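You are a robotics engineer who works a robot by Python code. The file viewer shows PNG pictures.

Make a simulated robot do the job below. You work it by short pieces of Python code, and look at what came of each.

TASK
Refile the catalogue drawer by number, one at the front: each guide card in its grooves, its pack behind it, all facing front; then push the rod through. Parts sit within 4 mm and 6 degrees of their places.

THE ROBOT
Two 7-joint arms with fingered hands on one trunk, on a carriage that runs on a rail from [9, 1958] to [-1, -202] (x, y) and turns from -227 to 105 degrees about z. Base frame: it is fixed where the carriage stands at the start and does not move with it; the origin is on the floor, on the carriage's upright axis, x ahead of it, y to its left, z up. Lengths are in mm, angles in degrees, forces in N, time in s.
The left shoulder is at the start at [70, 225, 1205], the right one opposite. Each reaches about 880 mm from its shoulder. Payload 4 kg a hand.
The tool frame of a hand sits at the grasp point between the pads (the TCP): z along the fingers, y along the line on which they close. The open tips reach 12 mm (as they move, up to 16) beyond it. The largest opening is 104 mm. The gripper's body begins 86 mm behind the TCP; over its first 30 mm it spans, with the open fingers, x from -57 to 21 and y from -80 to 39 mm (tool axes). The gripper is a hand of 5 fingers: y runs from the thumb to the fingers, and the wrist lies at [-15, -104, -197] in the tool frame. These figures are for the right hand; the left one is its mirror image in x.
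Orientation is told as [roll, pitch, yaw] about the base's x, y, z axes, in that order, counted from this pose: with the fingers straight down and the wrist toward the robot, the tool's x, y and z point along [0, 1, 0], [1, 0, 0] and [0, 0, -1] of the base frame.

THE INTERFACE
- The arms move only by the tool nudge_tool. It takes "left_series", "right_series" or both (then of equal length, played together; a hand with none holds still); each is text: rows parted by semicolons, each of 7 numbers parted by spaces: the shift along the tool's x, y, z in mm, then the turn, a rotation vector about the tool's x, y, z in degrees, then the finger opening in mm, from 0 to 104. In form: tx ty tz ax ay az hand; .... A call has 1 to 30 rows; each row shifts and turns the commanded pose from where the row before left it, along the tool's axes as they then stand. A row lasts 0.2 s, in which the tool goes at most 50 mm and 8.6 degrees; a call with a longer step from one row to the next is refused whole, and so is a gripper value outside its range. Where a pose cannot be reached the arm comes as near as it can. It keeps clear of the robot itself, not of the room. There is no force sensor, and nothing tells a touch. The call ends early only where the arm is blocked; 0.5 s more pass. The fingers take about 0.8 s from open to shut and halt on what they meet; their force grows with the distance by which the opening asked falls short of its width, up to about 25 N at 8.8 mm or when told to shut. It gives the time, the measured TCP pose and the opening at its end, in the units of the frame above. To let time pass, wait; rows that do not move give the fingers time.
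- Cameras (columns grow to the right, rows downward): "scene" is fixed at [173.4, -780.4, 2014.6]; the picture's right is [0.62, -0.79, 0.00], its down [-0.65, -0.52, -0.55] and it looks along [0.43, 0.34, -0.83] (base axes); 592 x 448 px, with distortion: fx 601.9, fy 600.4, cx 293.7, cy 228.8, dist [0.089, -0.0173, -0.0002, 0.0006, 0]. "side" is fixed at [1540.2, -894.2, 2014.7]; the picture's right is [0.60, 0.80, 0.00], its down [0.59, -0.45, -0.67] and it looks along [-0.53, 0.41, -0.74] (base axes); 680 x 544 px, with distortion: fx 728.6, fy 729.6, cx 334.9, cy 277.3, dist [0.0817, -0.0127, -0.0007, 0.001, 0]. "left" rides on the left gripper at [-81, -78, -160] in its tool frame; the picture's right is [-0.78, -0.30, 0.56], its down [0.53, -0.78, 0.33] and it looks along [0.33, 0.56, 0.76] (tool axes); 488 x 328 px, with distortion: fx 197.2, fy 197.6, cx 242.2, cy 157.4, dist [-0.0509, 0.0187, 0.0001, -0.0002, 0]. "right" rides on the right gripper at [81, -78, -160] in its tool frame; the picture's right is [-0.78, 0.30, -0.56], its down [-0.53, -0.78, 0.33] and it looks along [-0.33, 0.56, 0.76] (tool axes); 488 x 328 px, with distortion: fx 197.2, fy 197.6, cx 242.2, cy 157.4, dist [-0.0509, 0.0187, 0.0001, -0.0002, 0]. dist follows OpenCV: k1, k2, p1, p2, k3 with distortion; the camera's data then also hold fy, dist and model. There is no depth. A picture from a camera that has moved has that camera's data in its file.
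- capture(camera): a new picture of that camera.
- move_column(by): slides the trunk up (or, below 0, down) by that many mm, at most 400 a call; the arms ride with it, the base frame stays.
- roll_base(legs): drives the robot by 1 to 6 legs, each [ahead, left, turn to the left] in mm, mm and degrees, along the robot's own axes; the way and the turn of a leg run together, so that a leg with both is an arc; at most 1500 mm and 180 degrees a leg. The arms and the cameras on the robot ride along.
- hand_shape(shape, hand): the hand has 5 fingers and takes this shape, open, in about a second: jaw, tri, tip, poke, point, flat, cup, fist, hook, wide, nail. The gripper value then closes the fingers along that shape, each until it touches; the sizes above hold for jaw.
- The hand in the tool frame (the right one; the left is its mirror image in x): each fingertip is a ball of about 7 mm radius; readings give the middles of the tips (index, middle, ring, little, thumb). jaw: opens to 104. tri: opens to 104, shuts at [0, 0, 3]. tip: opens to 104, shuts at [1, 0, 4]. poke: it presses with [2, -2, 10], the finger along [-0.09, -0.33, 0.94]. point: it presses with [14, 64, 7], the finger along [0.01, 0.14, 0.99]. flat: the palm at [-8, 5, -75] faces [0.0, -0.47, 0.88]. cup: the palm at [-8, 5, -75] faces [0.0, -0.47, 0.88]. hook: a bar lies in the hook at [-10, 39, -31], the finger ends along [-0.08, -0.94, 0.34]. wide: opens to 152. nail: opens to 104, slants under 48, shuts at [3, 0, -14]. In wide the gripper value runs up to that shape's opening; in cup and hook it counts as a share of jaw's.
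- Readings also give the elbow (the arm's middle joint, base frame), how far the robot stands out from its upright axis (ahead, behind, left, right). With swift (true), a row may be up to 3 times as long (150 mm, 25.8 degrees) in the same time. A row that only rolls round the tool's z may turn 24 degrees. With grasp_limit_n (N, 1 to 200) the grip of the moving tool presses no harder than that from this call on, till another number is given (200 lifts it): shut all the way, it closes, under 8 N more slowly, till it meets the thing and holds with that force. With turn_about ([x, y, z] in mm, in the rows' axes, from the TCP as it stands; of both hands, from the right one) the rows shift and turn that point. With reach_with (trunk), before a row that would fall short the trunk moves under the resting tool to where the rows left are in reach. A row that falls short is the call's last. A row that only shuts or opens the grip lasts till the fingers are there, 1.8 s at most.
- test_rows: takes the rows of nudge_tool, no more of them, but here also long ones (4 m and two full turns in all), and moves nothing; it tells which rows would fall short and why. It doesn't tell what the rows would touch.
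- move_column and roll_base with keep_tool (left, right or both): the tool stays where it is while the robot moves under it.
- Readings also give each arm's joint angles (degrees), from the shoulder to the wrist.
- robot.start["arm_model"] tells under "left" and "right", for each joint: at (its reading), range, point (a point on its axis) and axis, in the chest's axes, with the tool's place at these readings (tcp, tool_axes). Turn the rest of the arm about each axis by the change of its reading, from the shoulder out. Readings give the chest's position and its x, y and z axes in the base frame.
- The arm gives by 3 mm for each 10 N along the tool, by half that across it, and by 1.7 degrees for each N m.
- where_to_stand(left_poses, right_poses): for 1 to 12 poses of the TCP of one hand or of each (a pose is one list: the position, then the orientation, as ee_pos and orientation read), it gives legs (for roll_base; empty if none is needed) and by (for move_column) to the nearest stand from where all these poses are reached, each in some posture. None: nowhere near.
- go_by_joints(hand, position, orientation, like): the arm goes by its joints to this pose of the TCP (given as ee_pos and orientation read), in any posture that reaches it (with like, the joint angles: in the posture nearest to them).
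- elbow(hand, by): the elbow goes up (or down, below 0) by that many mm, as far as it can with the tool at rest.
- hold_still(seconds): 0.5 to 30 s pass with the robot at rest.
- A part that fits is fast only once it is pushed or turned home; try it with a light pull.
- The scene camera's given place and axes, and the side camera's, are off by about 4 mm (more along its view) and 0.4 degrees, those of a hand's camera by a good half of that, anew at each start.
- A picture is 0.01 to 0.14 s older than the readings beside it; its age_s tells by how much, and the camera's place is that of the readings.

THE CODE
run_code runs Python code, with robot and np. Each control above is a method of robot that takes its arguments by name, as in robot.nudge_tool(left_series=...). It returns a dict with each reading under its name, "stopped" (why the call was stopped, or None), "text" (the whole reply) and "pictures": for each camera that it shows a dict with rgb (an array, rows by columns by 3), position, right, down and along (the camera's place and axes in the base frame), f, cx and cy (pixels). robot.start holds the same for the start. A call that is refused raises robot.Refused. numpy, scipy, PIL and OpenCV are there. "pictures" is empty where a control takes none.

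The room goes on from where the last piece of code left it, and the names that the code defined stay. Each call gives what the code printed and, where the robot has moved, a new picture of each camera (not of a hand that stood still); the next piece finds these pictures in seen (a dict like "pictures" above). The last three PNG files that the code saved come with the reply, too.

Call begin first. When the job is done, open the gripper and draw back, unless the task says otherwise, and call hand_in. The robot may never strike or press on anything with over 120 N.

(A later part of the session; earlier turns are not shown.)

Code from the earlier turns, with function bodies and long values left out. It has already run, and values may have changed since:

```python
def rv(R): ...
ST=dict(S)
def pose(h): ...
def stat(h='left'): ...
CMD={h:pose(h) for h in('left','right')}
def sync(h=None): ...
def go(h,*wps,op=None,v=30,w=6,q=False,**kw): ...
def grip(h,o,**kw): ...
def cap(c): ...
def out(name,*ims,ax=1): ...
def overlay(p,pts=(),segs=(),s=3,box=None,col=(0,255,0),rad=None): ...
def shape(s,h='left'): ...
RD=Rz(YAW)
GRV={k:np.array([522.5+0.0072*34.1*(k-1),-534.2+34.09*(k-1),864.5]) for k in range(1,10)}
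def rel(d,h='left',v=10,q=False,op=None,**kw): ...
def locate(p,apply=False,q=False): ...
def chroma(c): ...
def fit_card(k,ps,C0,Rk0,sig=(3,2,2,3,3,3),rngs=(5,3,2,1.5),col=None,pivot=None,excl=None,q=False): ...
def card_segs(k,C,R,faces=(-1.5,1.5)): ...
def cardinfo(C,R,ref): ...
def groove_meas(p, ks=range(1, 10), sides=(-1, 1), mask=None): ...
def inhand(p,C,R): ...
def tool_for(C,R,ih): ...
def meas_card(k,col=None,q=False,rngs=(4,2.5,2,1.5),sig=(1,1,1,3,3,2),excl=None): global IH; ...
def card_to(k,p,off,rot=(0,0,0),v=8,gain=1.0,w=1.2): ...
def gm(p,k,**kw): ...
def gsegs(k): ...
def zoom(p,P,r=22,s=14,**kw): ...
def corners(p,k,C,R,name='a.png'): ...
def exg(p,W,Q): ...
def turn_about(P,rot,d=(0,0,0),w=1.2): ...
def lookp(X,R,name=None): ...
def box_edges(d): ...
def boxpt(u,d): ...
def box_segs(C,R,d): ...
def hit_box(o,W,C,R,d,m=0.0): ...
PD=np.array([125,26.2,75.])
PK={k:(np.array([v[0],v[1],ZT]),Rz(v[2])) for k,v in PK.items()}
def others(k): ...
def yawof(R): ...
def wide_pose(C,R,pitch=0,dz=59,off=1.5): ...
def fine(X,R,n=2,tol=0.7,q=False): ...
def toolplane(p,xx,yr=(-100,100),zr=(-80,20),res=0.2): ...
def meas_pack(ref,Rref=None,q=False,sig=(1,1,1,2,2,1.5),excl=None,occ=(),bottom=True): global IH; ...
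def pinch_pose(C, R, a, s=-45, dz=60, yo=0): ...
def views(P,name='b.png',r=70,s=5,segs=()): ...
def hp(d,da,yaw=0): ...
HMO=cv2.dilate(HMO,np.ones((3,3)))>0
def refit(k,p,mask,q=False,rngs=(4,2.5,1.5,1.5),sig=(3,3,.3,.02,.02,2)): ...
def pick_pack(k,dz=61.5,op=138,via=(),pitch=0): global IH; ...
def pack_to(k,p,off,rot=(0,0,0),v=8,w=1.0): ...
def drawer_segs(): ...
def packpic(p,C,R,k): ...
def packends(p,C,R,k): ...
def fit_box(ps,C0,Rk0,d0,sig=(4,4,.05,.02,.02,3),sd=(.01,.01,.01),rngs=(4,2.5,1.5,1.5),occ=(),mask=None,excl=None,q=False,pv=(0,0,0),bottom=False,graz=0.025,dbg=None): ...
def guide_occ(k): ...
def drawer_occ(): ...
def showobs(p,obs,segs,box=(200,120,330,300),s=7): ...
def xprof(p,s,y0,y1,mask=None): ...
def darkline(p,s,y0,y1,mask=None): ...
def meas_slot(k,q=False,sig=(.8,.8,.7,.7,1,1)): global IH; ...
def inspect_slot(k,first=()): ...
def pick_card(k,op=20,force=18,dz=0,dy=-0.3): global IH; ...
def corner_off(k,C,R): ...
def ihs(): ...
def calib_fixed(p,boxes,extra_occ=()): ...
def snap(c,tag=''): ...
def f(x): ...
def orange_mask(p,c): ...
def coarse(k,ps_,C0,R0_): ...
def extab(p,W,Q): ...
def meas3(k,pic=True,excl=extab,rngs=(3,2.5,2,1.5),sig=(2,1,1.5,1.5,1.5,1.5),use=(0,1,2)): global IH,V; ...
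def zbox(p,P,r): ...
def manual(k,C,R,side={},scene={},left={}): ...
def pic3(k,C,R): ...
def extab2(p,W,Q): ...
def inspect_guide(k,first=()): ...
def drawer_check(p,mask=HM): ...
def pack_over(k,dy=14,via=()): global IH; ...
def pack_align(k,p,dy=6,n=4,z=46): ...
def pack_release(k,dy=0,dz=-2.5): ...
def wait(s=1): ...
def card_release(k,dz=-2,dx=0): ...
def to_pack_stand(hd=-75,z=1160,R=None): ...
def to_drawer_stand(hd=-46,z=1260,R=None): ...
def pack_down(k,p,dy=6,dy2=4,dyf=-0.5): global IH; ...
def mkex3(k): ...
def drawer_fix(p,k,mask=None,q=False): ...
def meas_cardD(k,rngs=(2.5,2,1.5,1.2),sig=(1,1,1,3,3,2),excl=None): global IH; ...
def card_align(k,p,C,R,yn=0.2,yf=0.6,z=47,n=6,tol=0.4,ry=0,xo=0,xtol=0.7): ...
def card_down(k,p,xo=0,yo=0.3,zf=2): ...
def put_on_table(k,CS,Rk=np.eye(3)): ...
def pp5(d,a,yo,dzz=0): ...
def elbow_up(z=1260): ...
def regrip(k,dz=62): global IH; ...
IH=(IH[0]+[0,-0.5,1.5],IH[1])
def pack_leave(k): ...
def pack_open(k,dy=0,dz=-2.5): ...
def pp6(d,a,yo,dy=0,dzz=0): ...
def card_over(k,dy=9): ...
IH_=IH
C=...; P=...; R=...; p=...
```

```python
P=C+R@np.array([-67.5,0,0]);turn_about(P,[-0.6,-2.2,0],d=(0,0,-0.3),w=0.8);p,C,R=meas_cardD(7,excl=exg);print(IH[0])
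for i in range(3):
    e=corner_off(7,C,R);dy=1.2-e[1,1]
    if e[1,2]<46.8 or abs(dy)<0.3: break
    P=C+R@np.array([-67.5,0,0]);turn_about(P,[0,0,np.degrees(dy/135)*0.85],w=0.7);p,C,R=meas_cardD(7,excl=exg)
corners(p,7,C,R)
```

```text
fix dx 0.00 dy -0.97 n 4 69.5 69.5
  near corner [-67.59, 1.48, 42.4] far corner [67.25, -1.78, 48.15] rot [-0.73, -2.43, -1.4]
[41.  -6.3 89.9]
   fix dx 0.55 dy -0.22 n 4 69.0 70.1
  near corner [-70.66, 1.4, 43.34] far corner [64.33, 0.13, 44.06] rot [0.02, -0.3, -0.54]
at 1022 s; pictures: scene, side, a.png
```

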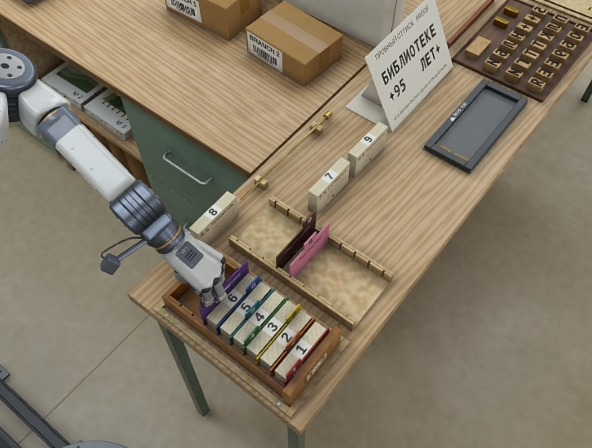

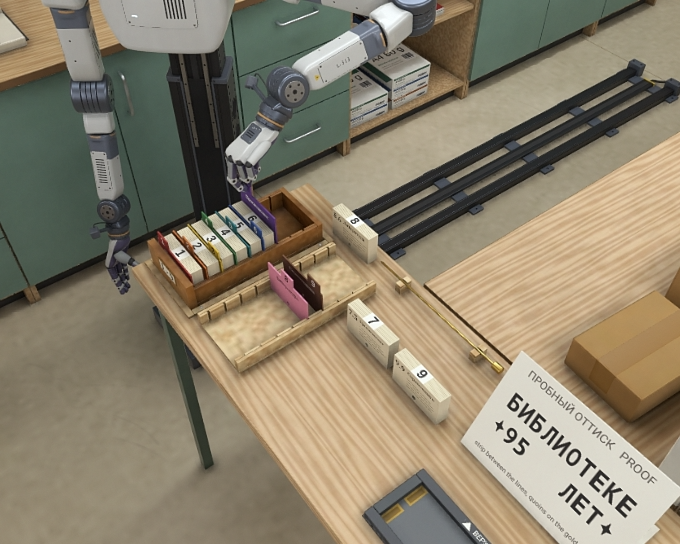

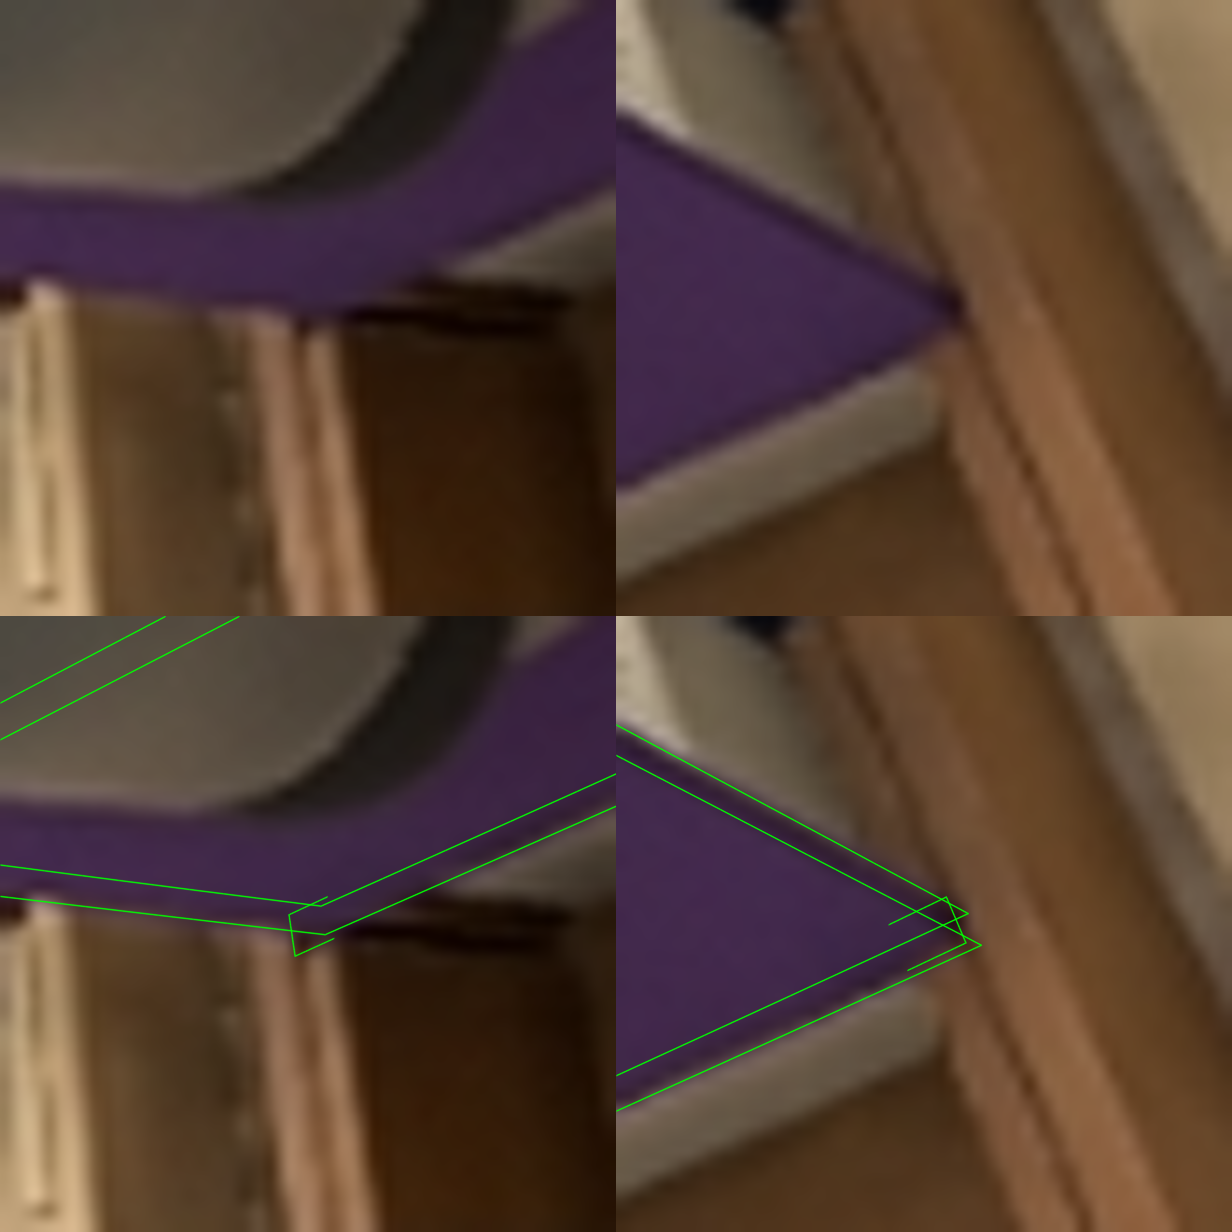

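```python
rel([1.0,0,-4],v=1.5,q=True);wait(0.8);IH_=IH;p,C,R=meas_cardD(7,excl=exg,rngs=(3,2,1.5,1.2));corners(p,7,C,R);print(IH_[0],IH[0],ST['left_fingertips'])
```

```text
fix dx -0.75 dy -1.50 n 4 70.0 68.5
  near corner [-70.12, 1.05, 38.36] far corner [64.88, 0.73, 37.6] rot [-0.37, 0.32, -0.14]
[38.  -6.6 91.5] [36.9 -6.5 92.2] [[-9.2, 5.3, 4.3], [7.7, 5.6, 3.8], [24.1, -4.4, -66.6], [36.8, -5.1, -70.7], [-0.4, -7.2, 3.0]]
at 1023 s; pictures: scene, left, side, a.png
```

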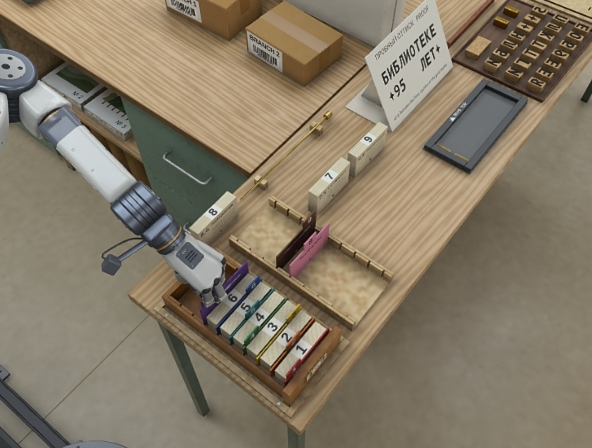

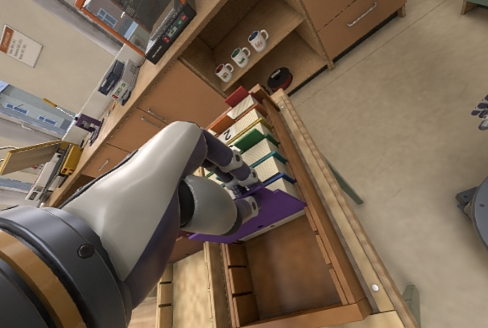

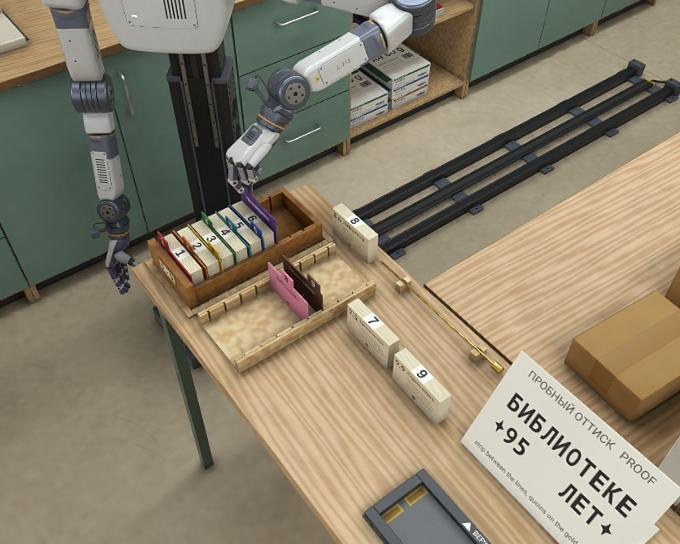

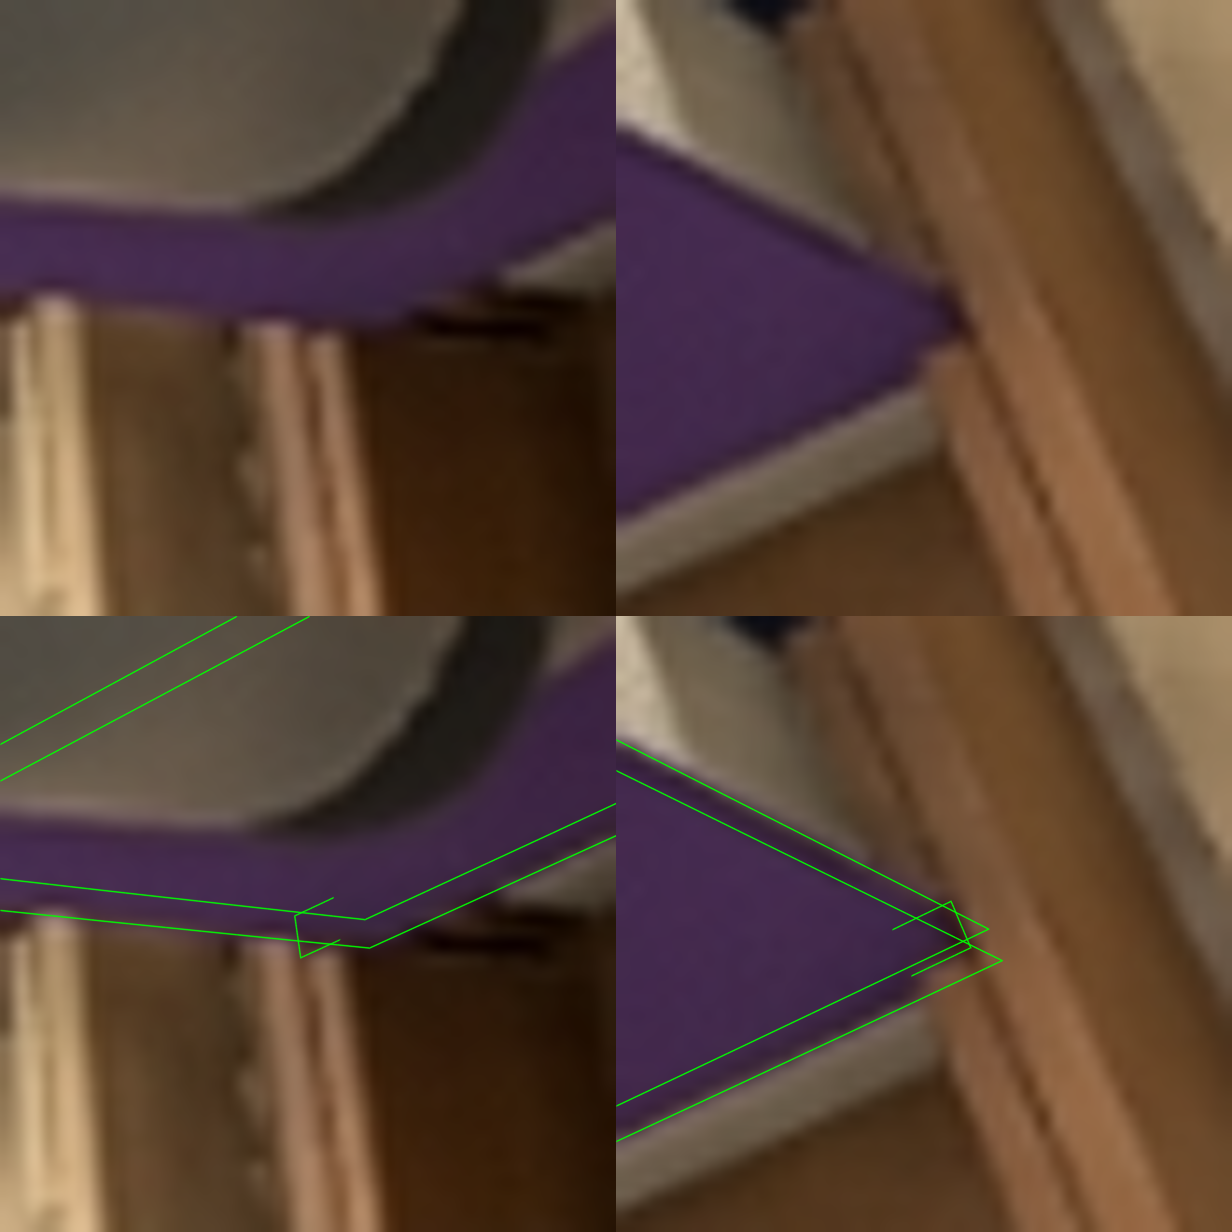

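```python
p,C,R=card_down(7,p,xo=-0.8,yo=0.7,zf=3)
```

```text
fix dx 0.40 dy -0.93 n 4 69.1 69.9
  near corner [-71.01, 1.43, 18.69] far corner [63.97, 0.99, 16.09] rot [0.32, 1.11, -0.19]
[35.2 -7.  92.7]
   fix dx 0.95 dy -0.77 n 4 68.9 70.8
  near corner [-70.09, 1.14, 4.65] far corner [64.9, 1.21, 3.09] rot [0.2, 0.66, 0.03]
[33.3 -7.2 93.2] [[-9.2, 5.3, 4.3], [7.7, 5.6, 3.8], [24.1, -4.4, -66.6], [36.8, -5.1, -70.7], [-1.1, -7.0, 2.5]]
at 1028 s; pictures: scene, left, side, a.png
```

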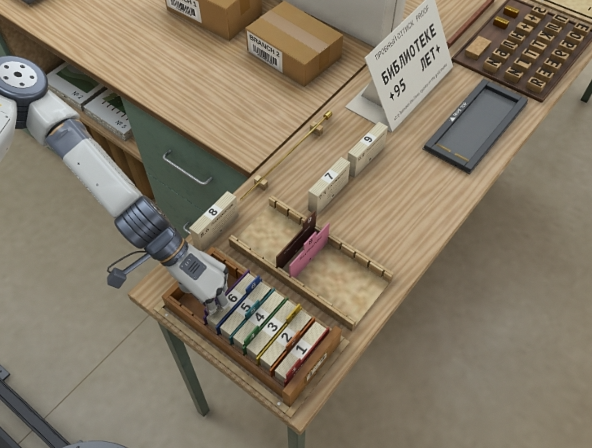

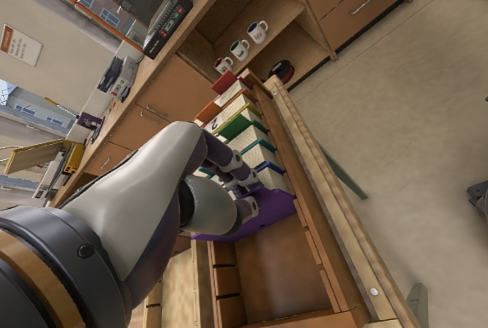

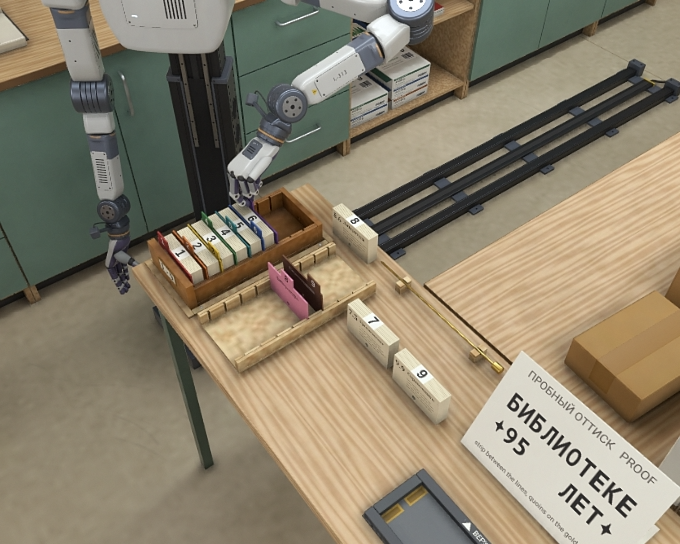

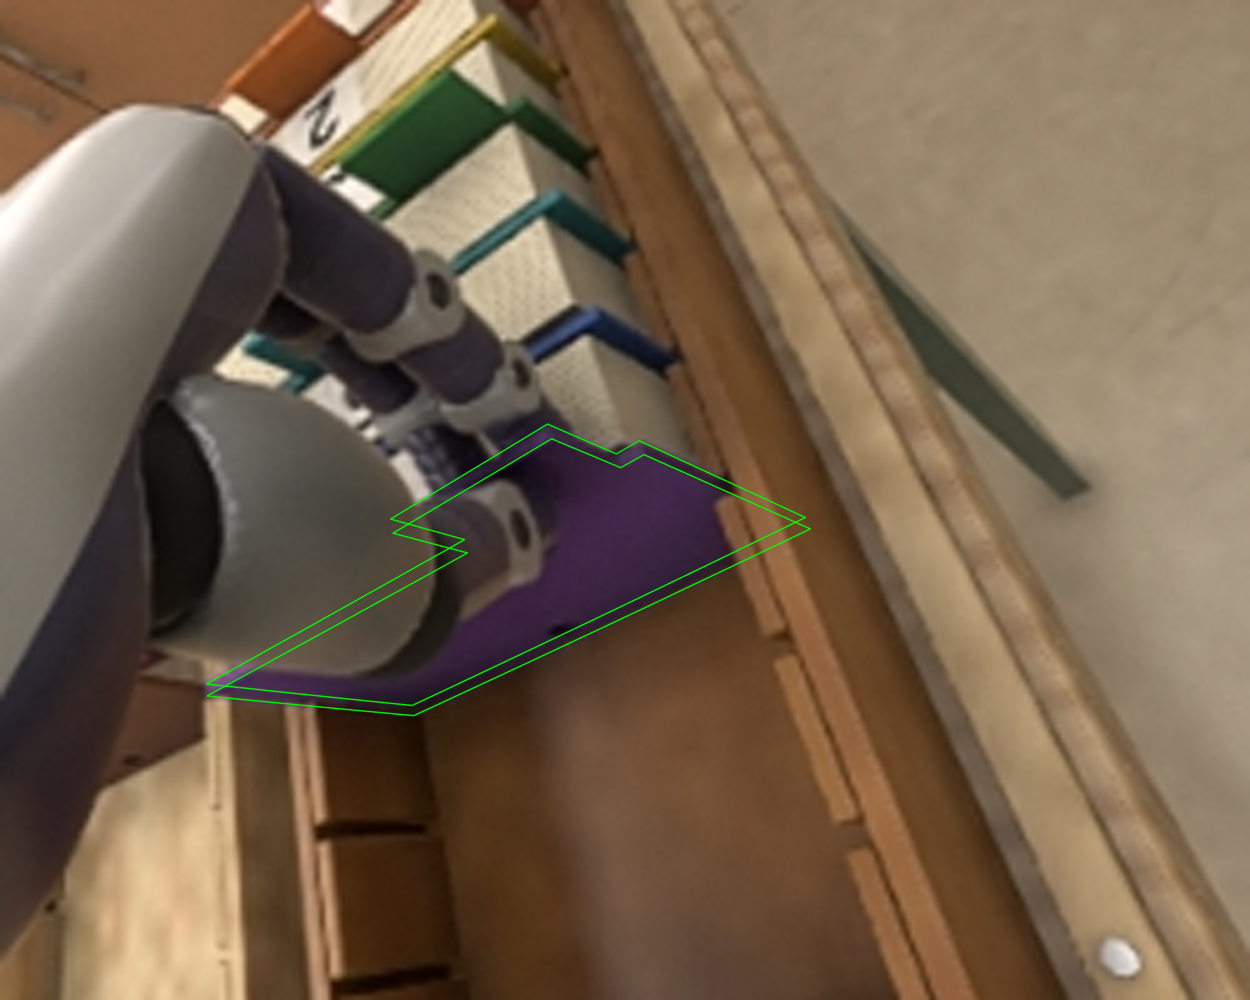

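```python
p=card_release(7,-3.0,0.4);drawer_check(p)
```

```text
opening 16.6
opening 20.0
  loc n=183 near=24 TCP [589.45, -278.91, 1018.95] reading [588.6, -280.6, 1017.7] drot [0.09, -0.03, 0.02] sig [0.17, 0.17, 0.33, 0.02, 0.02, 0.01]
centre [ 524.  -329.9  864.5]
dark [[70.5, 71.2, 70.1], [69.3, 72.4, 68.9]]
{(-1, 8): -0.85, (-1, 9): -0.75, (1, 8): -0.95, (1, 9): -0.8}
at 1036 s; pictures: scene, left, side, a.png
```

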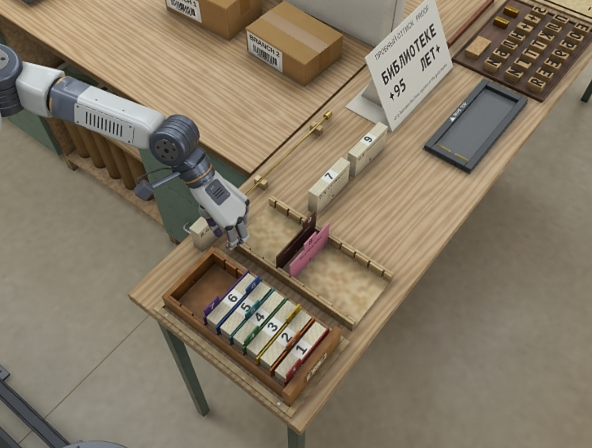

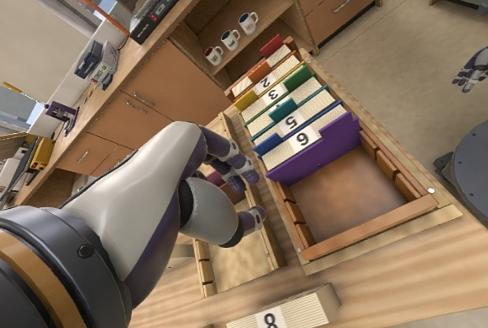

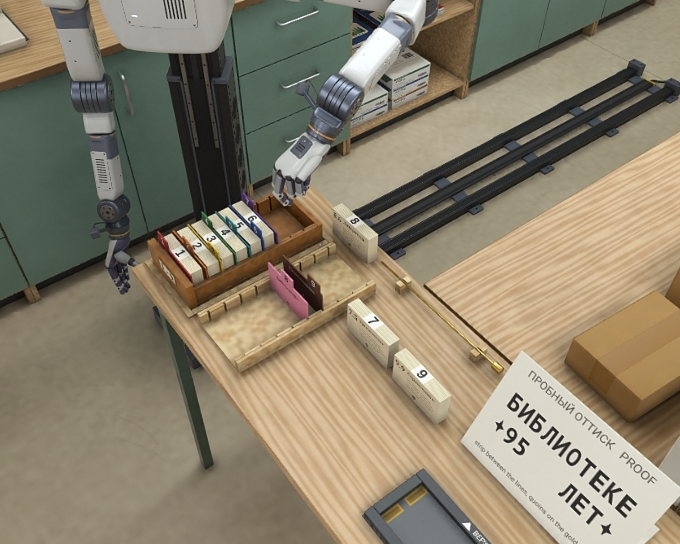

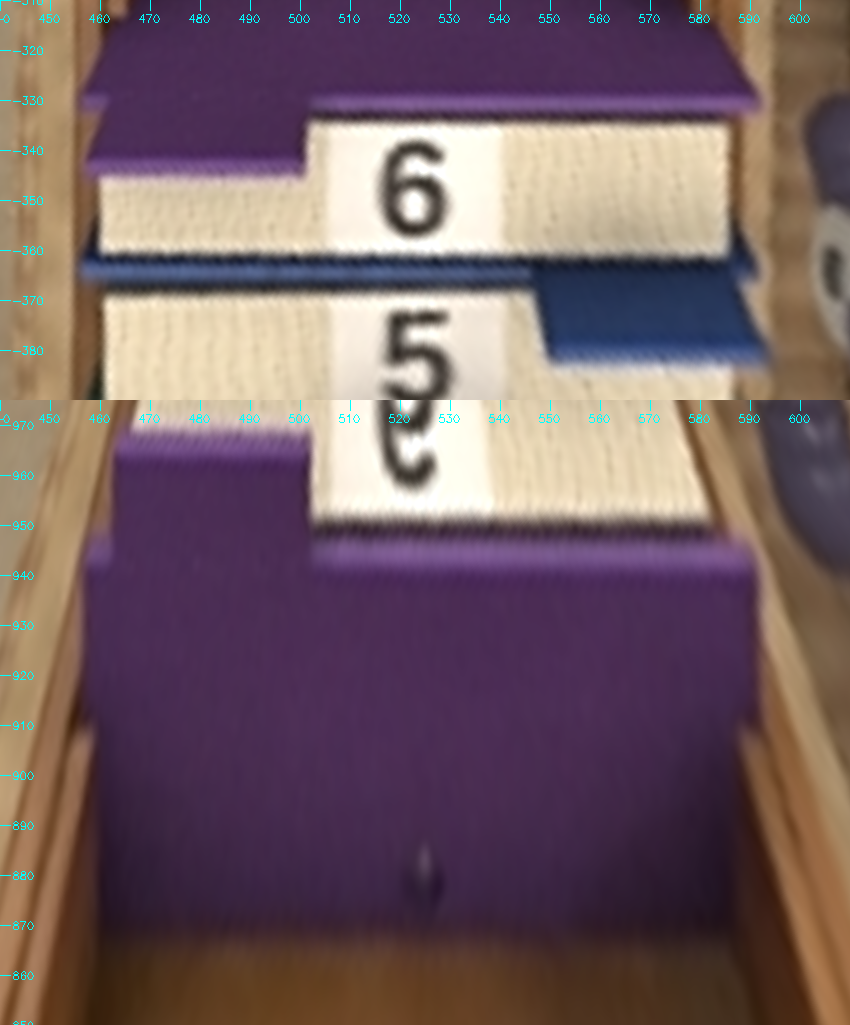

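```python
def pick_pack2(k,dz=61.5,op=138,via=(),xo=-3):
    global IH
    if ST['left_shape']!='wide': shape('wide')
    grip('left',op)
    def tp():
        X,R=wide_pose(*PK[k],dz=dz);return X+PK[k][1]@[xo,0,0],R
    X,R=tp();sync('left')
    r=go('left',*via,(X+[0,0,85],R),(X+[0,0,24],R,12),v=25,q=True)
    if r.get('stopped') or np.linalg.norm(pose('left')[0]-X-[0,0,24])>6: stat();raise RuntimeError('approach')
    for h,hn in ((24,24),(24,0),(0,0)):
        wait(0.9);p=snap('left');locate(p,True,q=True);refit(k,p,HMO,q=True);X,R=tp()
        e=p['X']-X-[0,0,h];print('  approach err',e.round(1),np.degrees(rv(p['R']@R.T)).round(1))
        if np.linalg.norm(e)>6: raise RuntimeError('large')
        if h==hn and np.abs(e).max()<1: continue
        CMD['left']=(p['X'],p['R']);go('left',(X+[0,0,hn],R),v=6,q=True)
    views(PK[k][0]+[60,0,70],r=45,s=8,segs=box_segs(*PK[9],PD))
    rel(PK[k][1]@[-xo,0,0],v=1,op=132,q=True)
    grip('left',112,grasp_limit_n=16);wait(0.8)
    rel([0,0,16],v=4,q=True);wait(0.8);IH=(np.array([2.3,0,dz+3]),R.T@PK[k][1])
    p,C,Rr=meas_pack(PK[k][0],PK[k][1],sig=(2,2,2,2,2,2));print(ST['left_fingertips']);stat()
    out('a.png',overlay(p,segs=box_segs(C,Rr,PD),s=3,box=(150,70,420,328)));return p,C,Rr
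to_pack_stand(-72)
X,R=wide_pose(*PK[7],dz=61.5)
p,C,R=pick_pack2(7,via=[(np.r_[X[:2],1045],R)])
```

```text
[]
left t=1044 [ 793.1 -393.  1058.6] [-0.1  0.2  0.1] open 19.9 q [ 95.  93. -99.  91.  54. -74.  76.] elb [ 558.  -87. 1275.] base [1.4, -199.0, -71.4] chest z 1280.3
left t=1046 [ 793.3 -393.5 1059. ] [0.  0.2 0.1] open 19.9 q [102.  91. -86.  89.  55. -91.  64.] elb [ 560. -100. 1164.] base [1.4, -199.0, -71.4] chest z 1160.9
wide 148.9 [[-6.8, 79.1, -12.2], [10.3, 81.3, -10.8], [30.2, 74.8, -12.6], [45.3, 70.1, -28.7], [0.9, -82.5, -13.0]]
opening 138.4
  approach err [-1.2  0.4 -0.6] [ 0.   0.3 -0. ]
  approach err [ 0.4  0.4 -0.2] [-0.  -0.5 -0.2]
  approach err [-0.5 -1.5 -0.5] [-0.1  0.2  0.5]
opening 124.3
  loc n=83 near=1 TCP [893.05, -318.09, 937.25] reading [893.7, -318.7, 937.5] drot [0.01, -0.13, -0.01] sig [0.26, 0.26, 0.36, 0.04, 0.04, 0.03]
  box [ 894.3 -317.8  874.4] rot [0.11, 0.11, -0.19] sd [0.09, 0.17, 0.39, 0.09, 0.11, 0.07] n [111] med [0.1]
  pack off [0.68, -2.01, 14.93] rot [0.11, 0.11, 0.81] IH [ 0.3  1.4 62.8] open 122.9
[[-5.6, 69.5, -3.8], [11.4, 68.7, -1.4], [27.0, 66.2, -3.1], [42.7, 62.1, -22.9], [0.3, -67.8, -2.3]]
left t=1062 [ 893.7 -318.7  937.5] [ 0.   0.3 -0.4] open 122.9 q [ 88.  94. -93.  69.  62. -62.  55.] elb [ 557.  -83. 1161.] base [1.4, -199.0, -71.4] chest z 1160.9
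at 1062 s; pictures: scene, right, left, side, b.png, a.png
```

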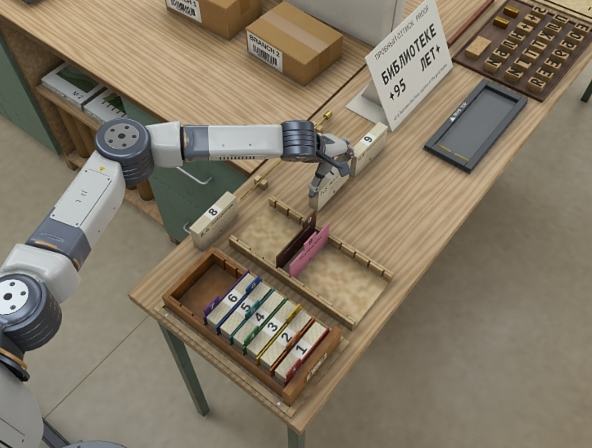

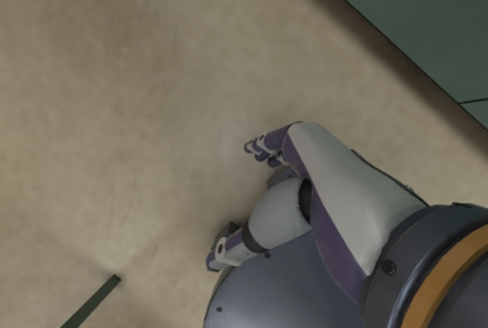

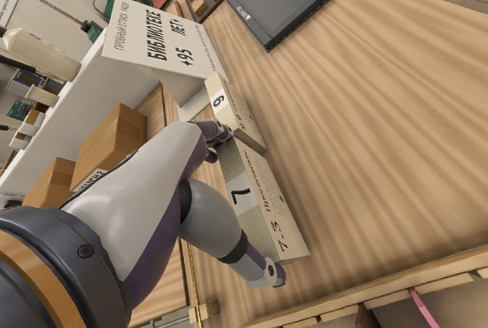

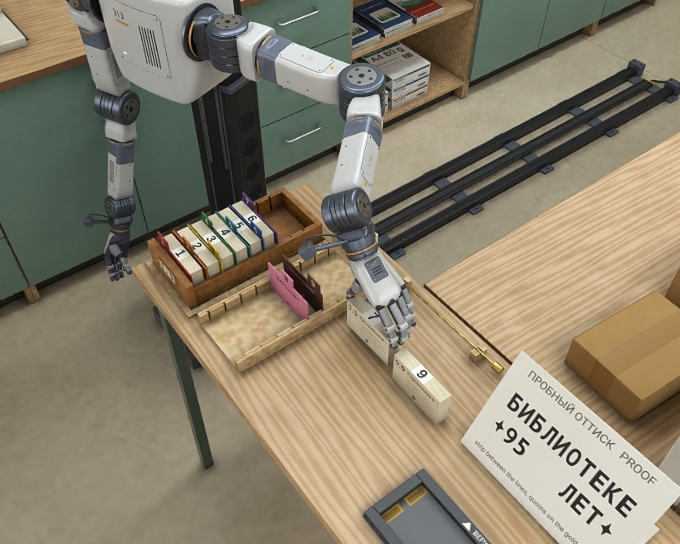

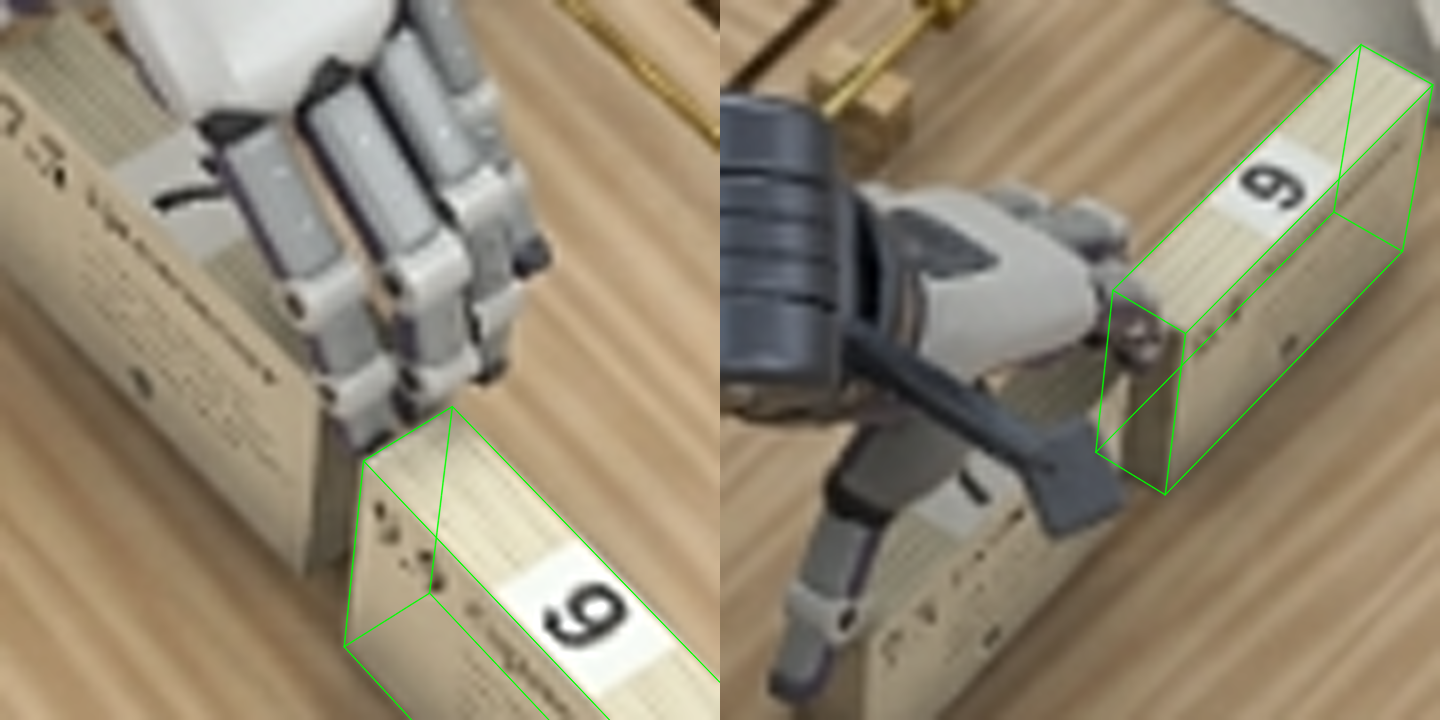

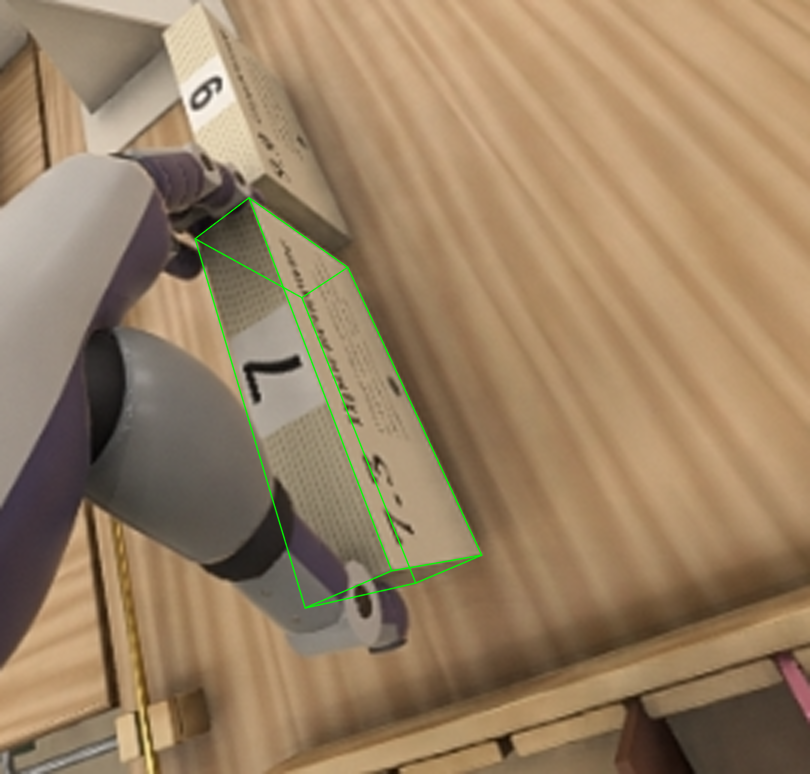

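```python
to_drawer_stand(-36,1290);elbow_up(1290)
p,C,R=pack_over(7)
p,C,R=pack_align(7,p)
out('a.png',showobs(p,p['obs'],box_segs(C,R,PD),box=(190,110,340,310),s=5))
```

```text
left t=1068 [ 790.2 -398.5 1054.9] [-0.1 -0.4 -0.3] open 123.4 q [ 86.  93. -93.  92.  53. -72.  78.] elb [ 558.  -92. 1285.] base [1.4, -199.0, -71.4] chest z 1290.1
[]
left t=1073 [ 788.7 -402.3 1055.3] [ 0.  -0.1 -0.9] open 123.3 q [ 86.  32. -90.  59.  54. -71.  70.] elb [ 527. -107. 1273.] base [-2.8, -197.3, -36.4] chest z 1290.2
  TCP [ 525.7 -299.7  980.5] dl [70.5, 70.7] pack off [ 2.  13.4 52.5] rot [ 0.1  0.3 -0.5] IH [ 0.3  0.4 63.4] open 123.3 n 111
left t=1079 [ 524.8 -300.   980.5] [ 0.  -0.2 -0.8] open 123.3 q [ 76.  52. -97. 125.  38. -94. 112.] elb [ 515.   17. 1236.] base [-2.8, -197.3, -36.4] chest z 1290.1
  TCP [ 523.  -306.3  973.7] dl [70.1, 70.3] pack off [-0.3  5.7 45.7] rot [-0.7  0.   0.2] IH [-0.3  0.4 63.5] open 123.3 n 82
at 1081 s; pictures: scene, right, left, side, a.png
```

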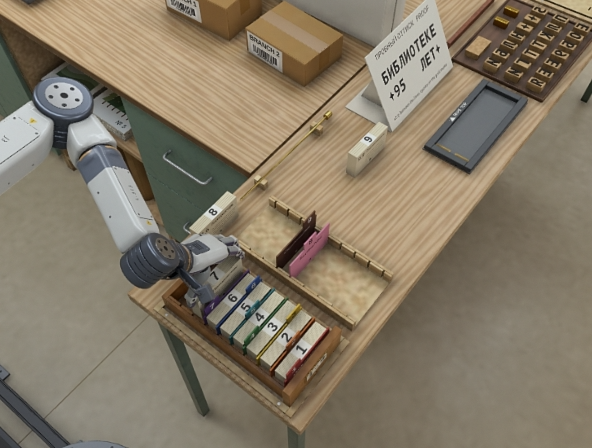

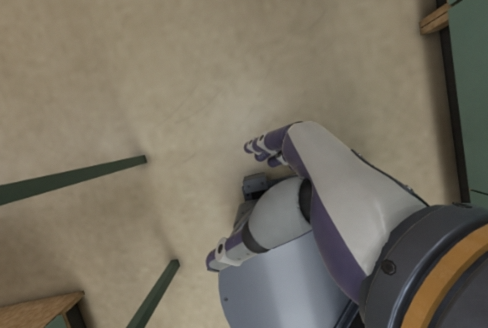

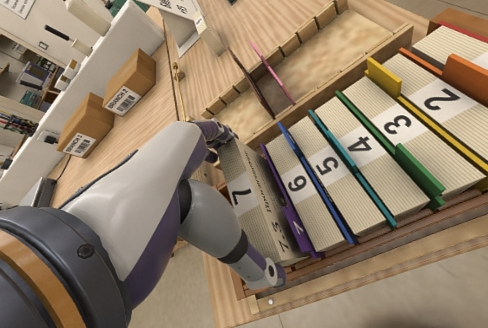

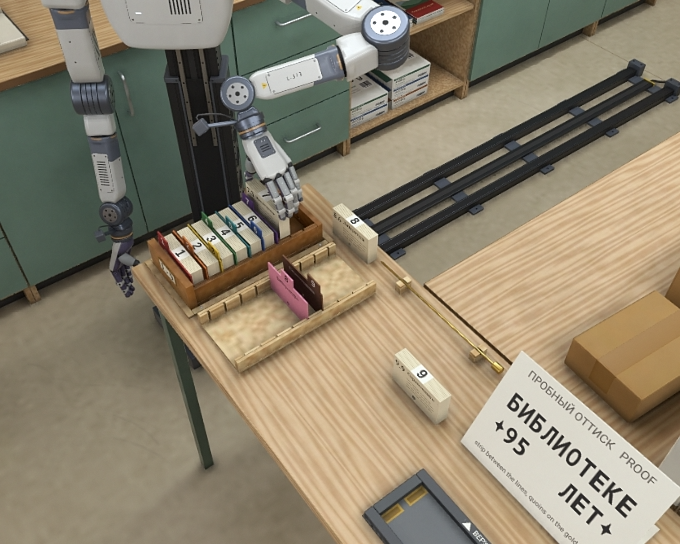

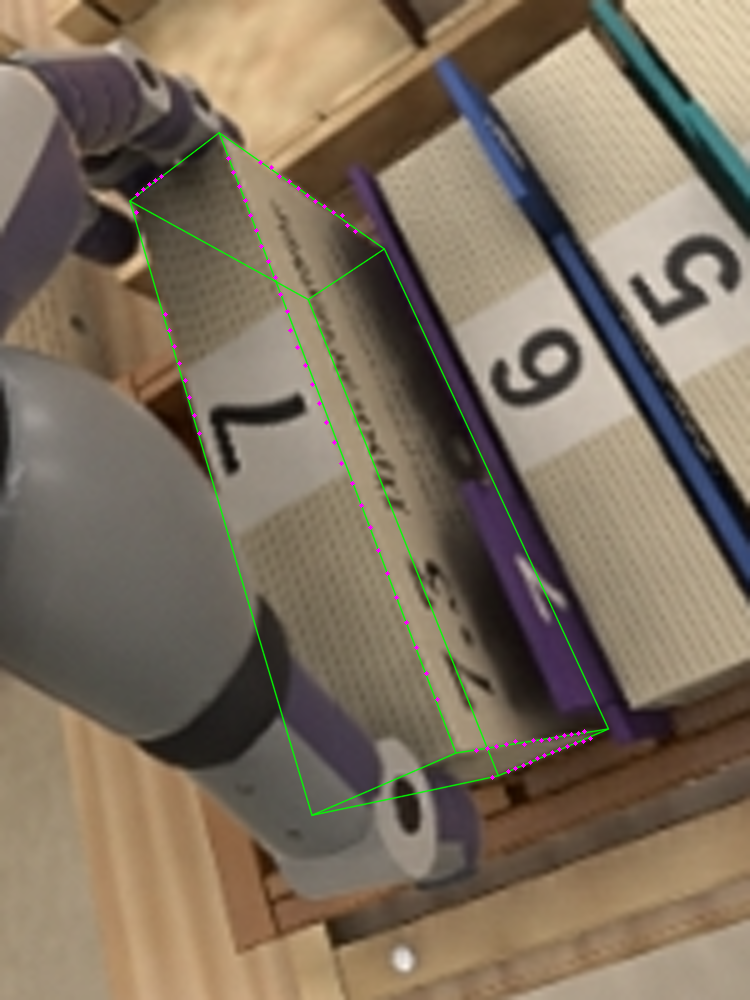

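```python
print(ST['right_ee_pos'],ST['right_elbow']);p,C,R=pack_down(7,p,dyf=0)
```

```text
[90.0, -497.7, 444.9] [-84.3, -424.9, 950.6]
  TCP [ 524.  -307.6  965.1] dl [69.8, 69.9] pack off [ 0.6  5.6 37. ] rot [ 0.1  0.1 -0.1] IH [ 0.1  0.2 63.6] open 123.1 n 68
  TCP [ 523.5 -307.2  933.9] dl [69.9, 69.8, 70.1] pack off [0.6 6.2 5.6] rot [ 0.7 -0.3 -0.1] IH [ 0.3  0.6 63.8] open 123.5 n 37
  TCP [ 522.3 -313.2  930.1] dl [69.4, 69.3, 69.5] pack off [-0.9 -0.3  2.2] rot [ 0.5 -0.2 -0.5] IH [-0.2  0.4 63.4] open 123.5 n 33
  by first grip [-0.9 -0.4  2.2]
at 1087 s; pictures: scene, left, side, a.png
```

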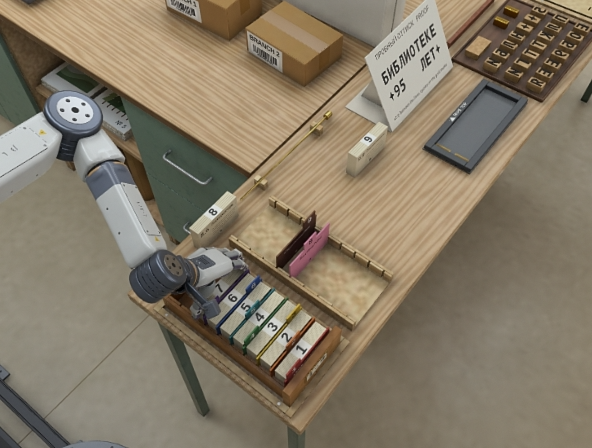

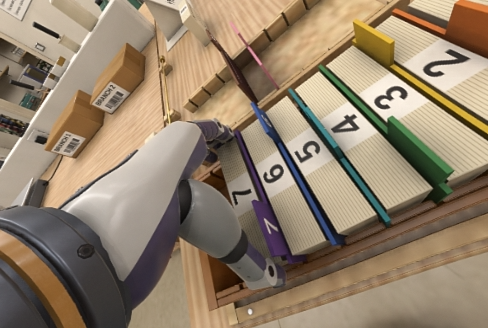

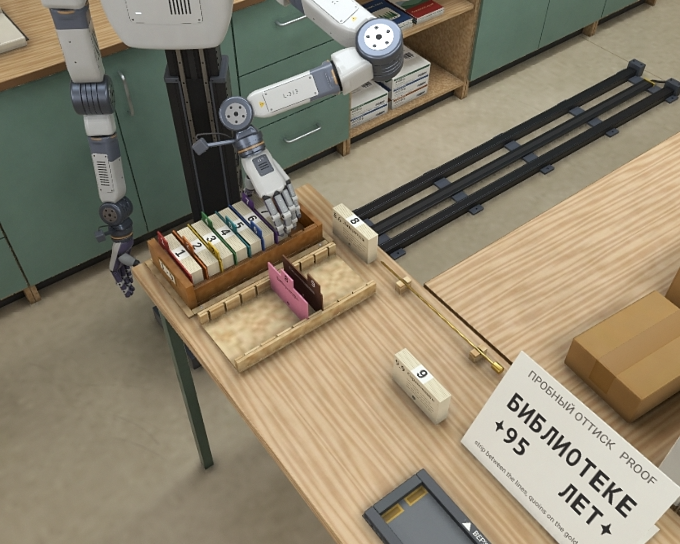

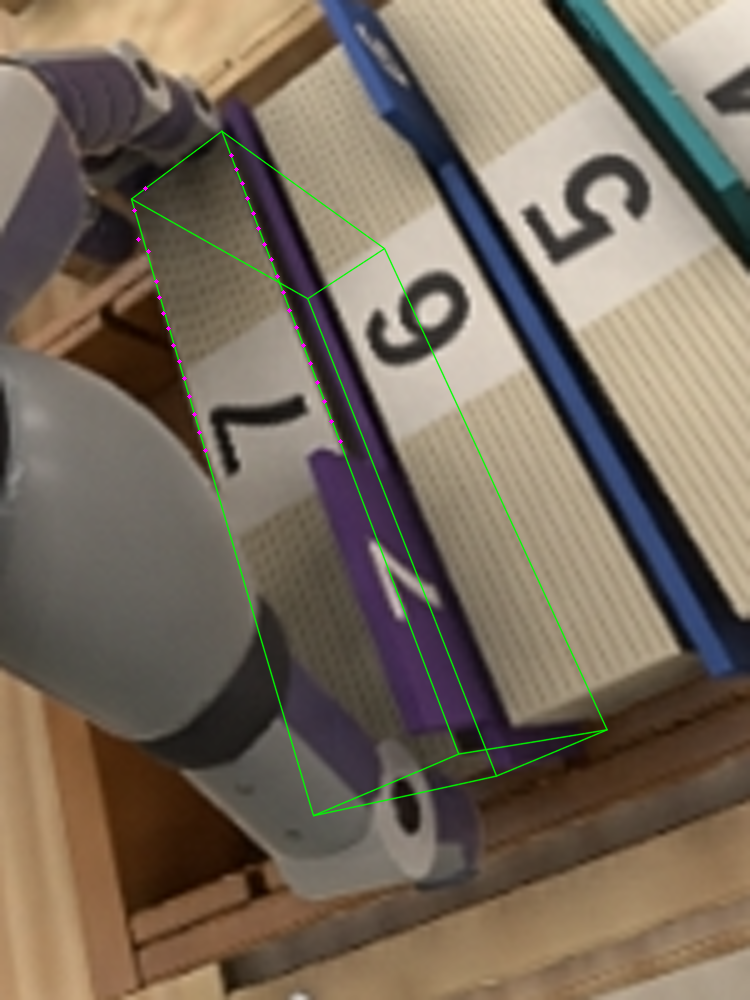

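```python
rel([0.8,0,0],v=1.5,q=True);p=pack_open(7,dy=0,dz=-2.2)
```

```text
opening 140.8
  loc n=114 near=9 TCP [522.7, -314.44, 929.28] reading [522.9, -314.0, 928.0] drot [-0.2, -0.05, 0.01] sig [0.24, 0.3, 0.4, 0.03, 0.04, 0.02]
at 1091 s; pictures: scene, left, side, b.png
```

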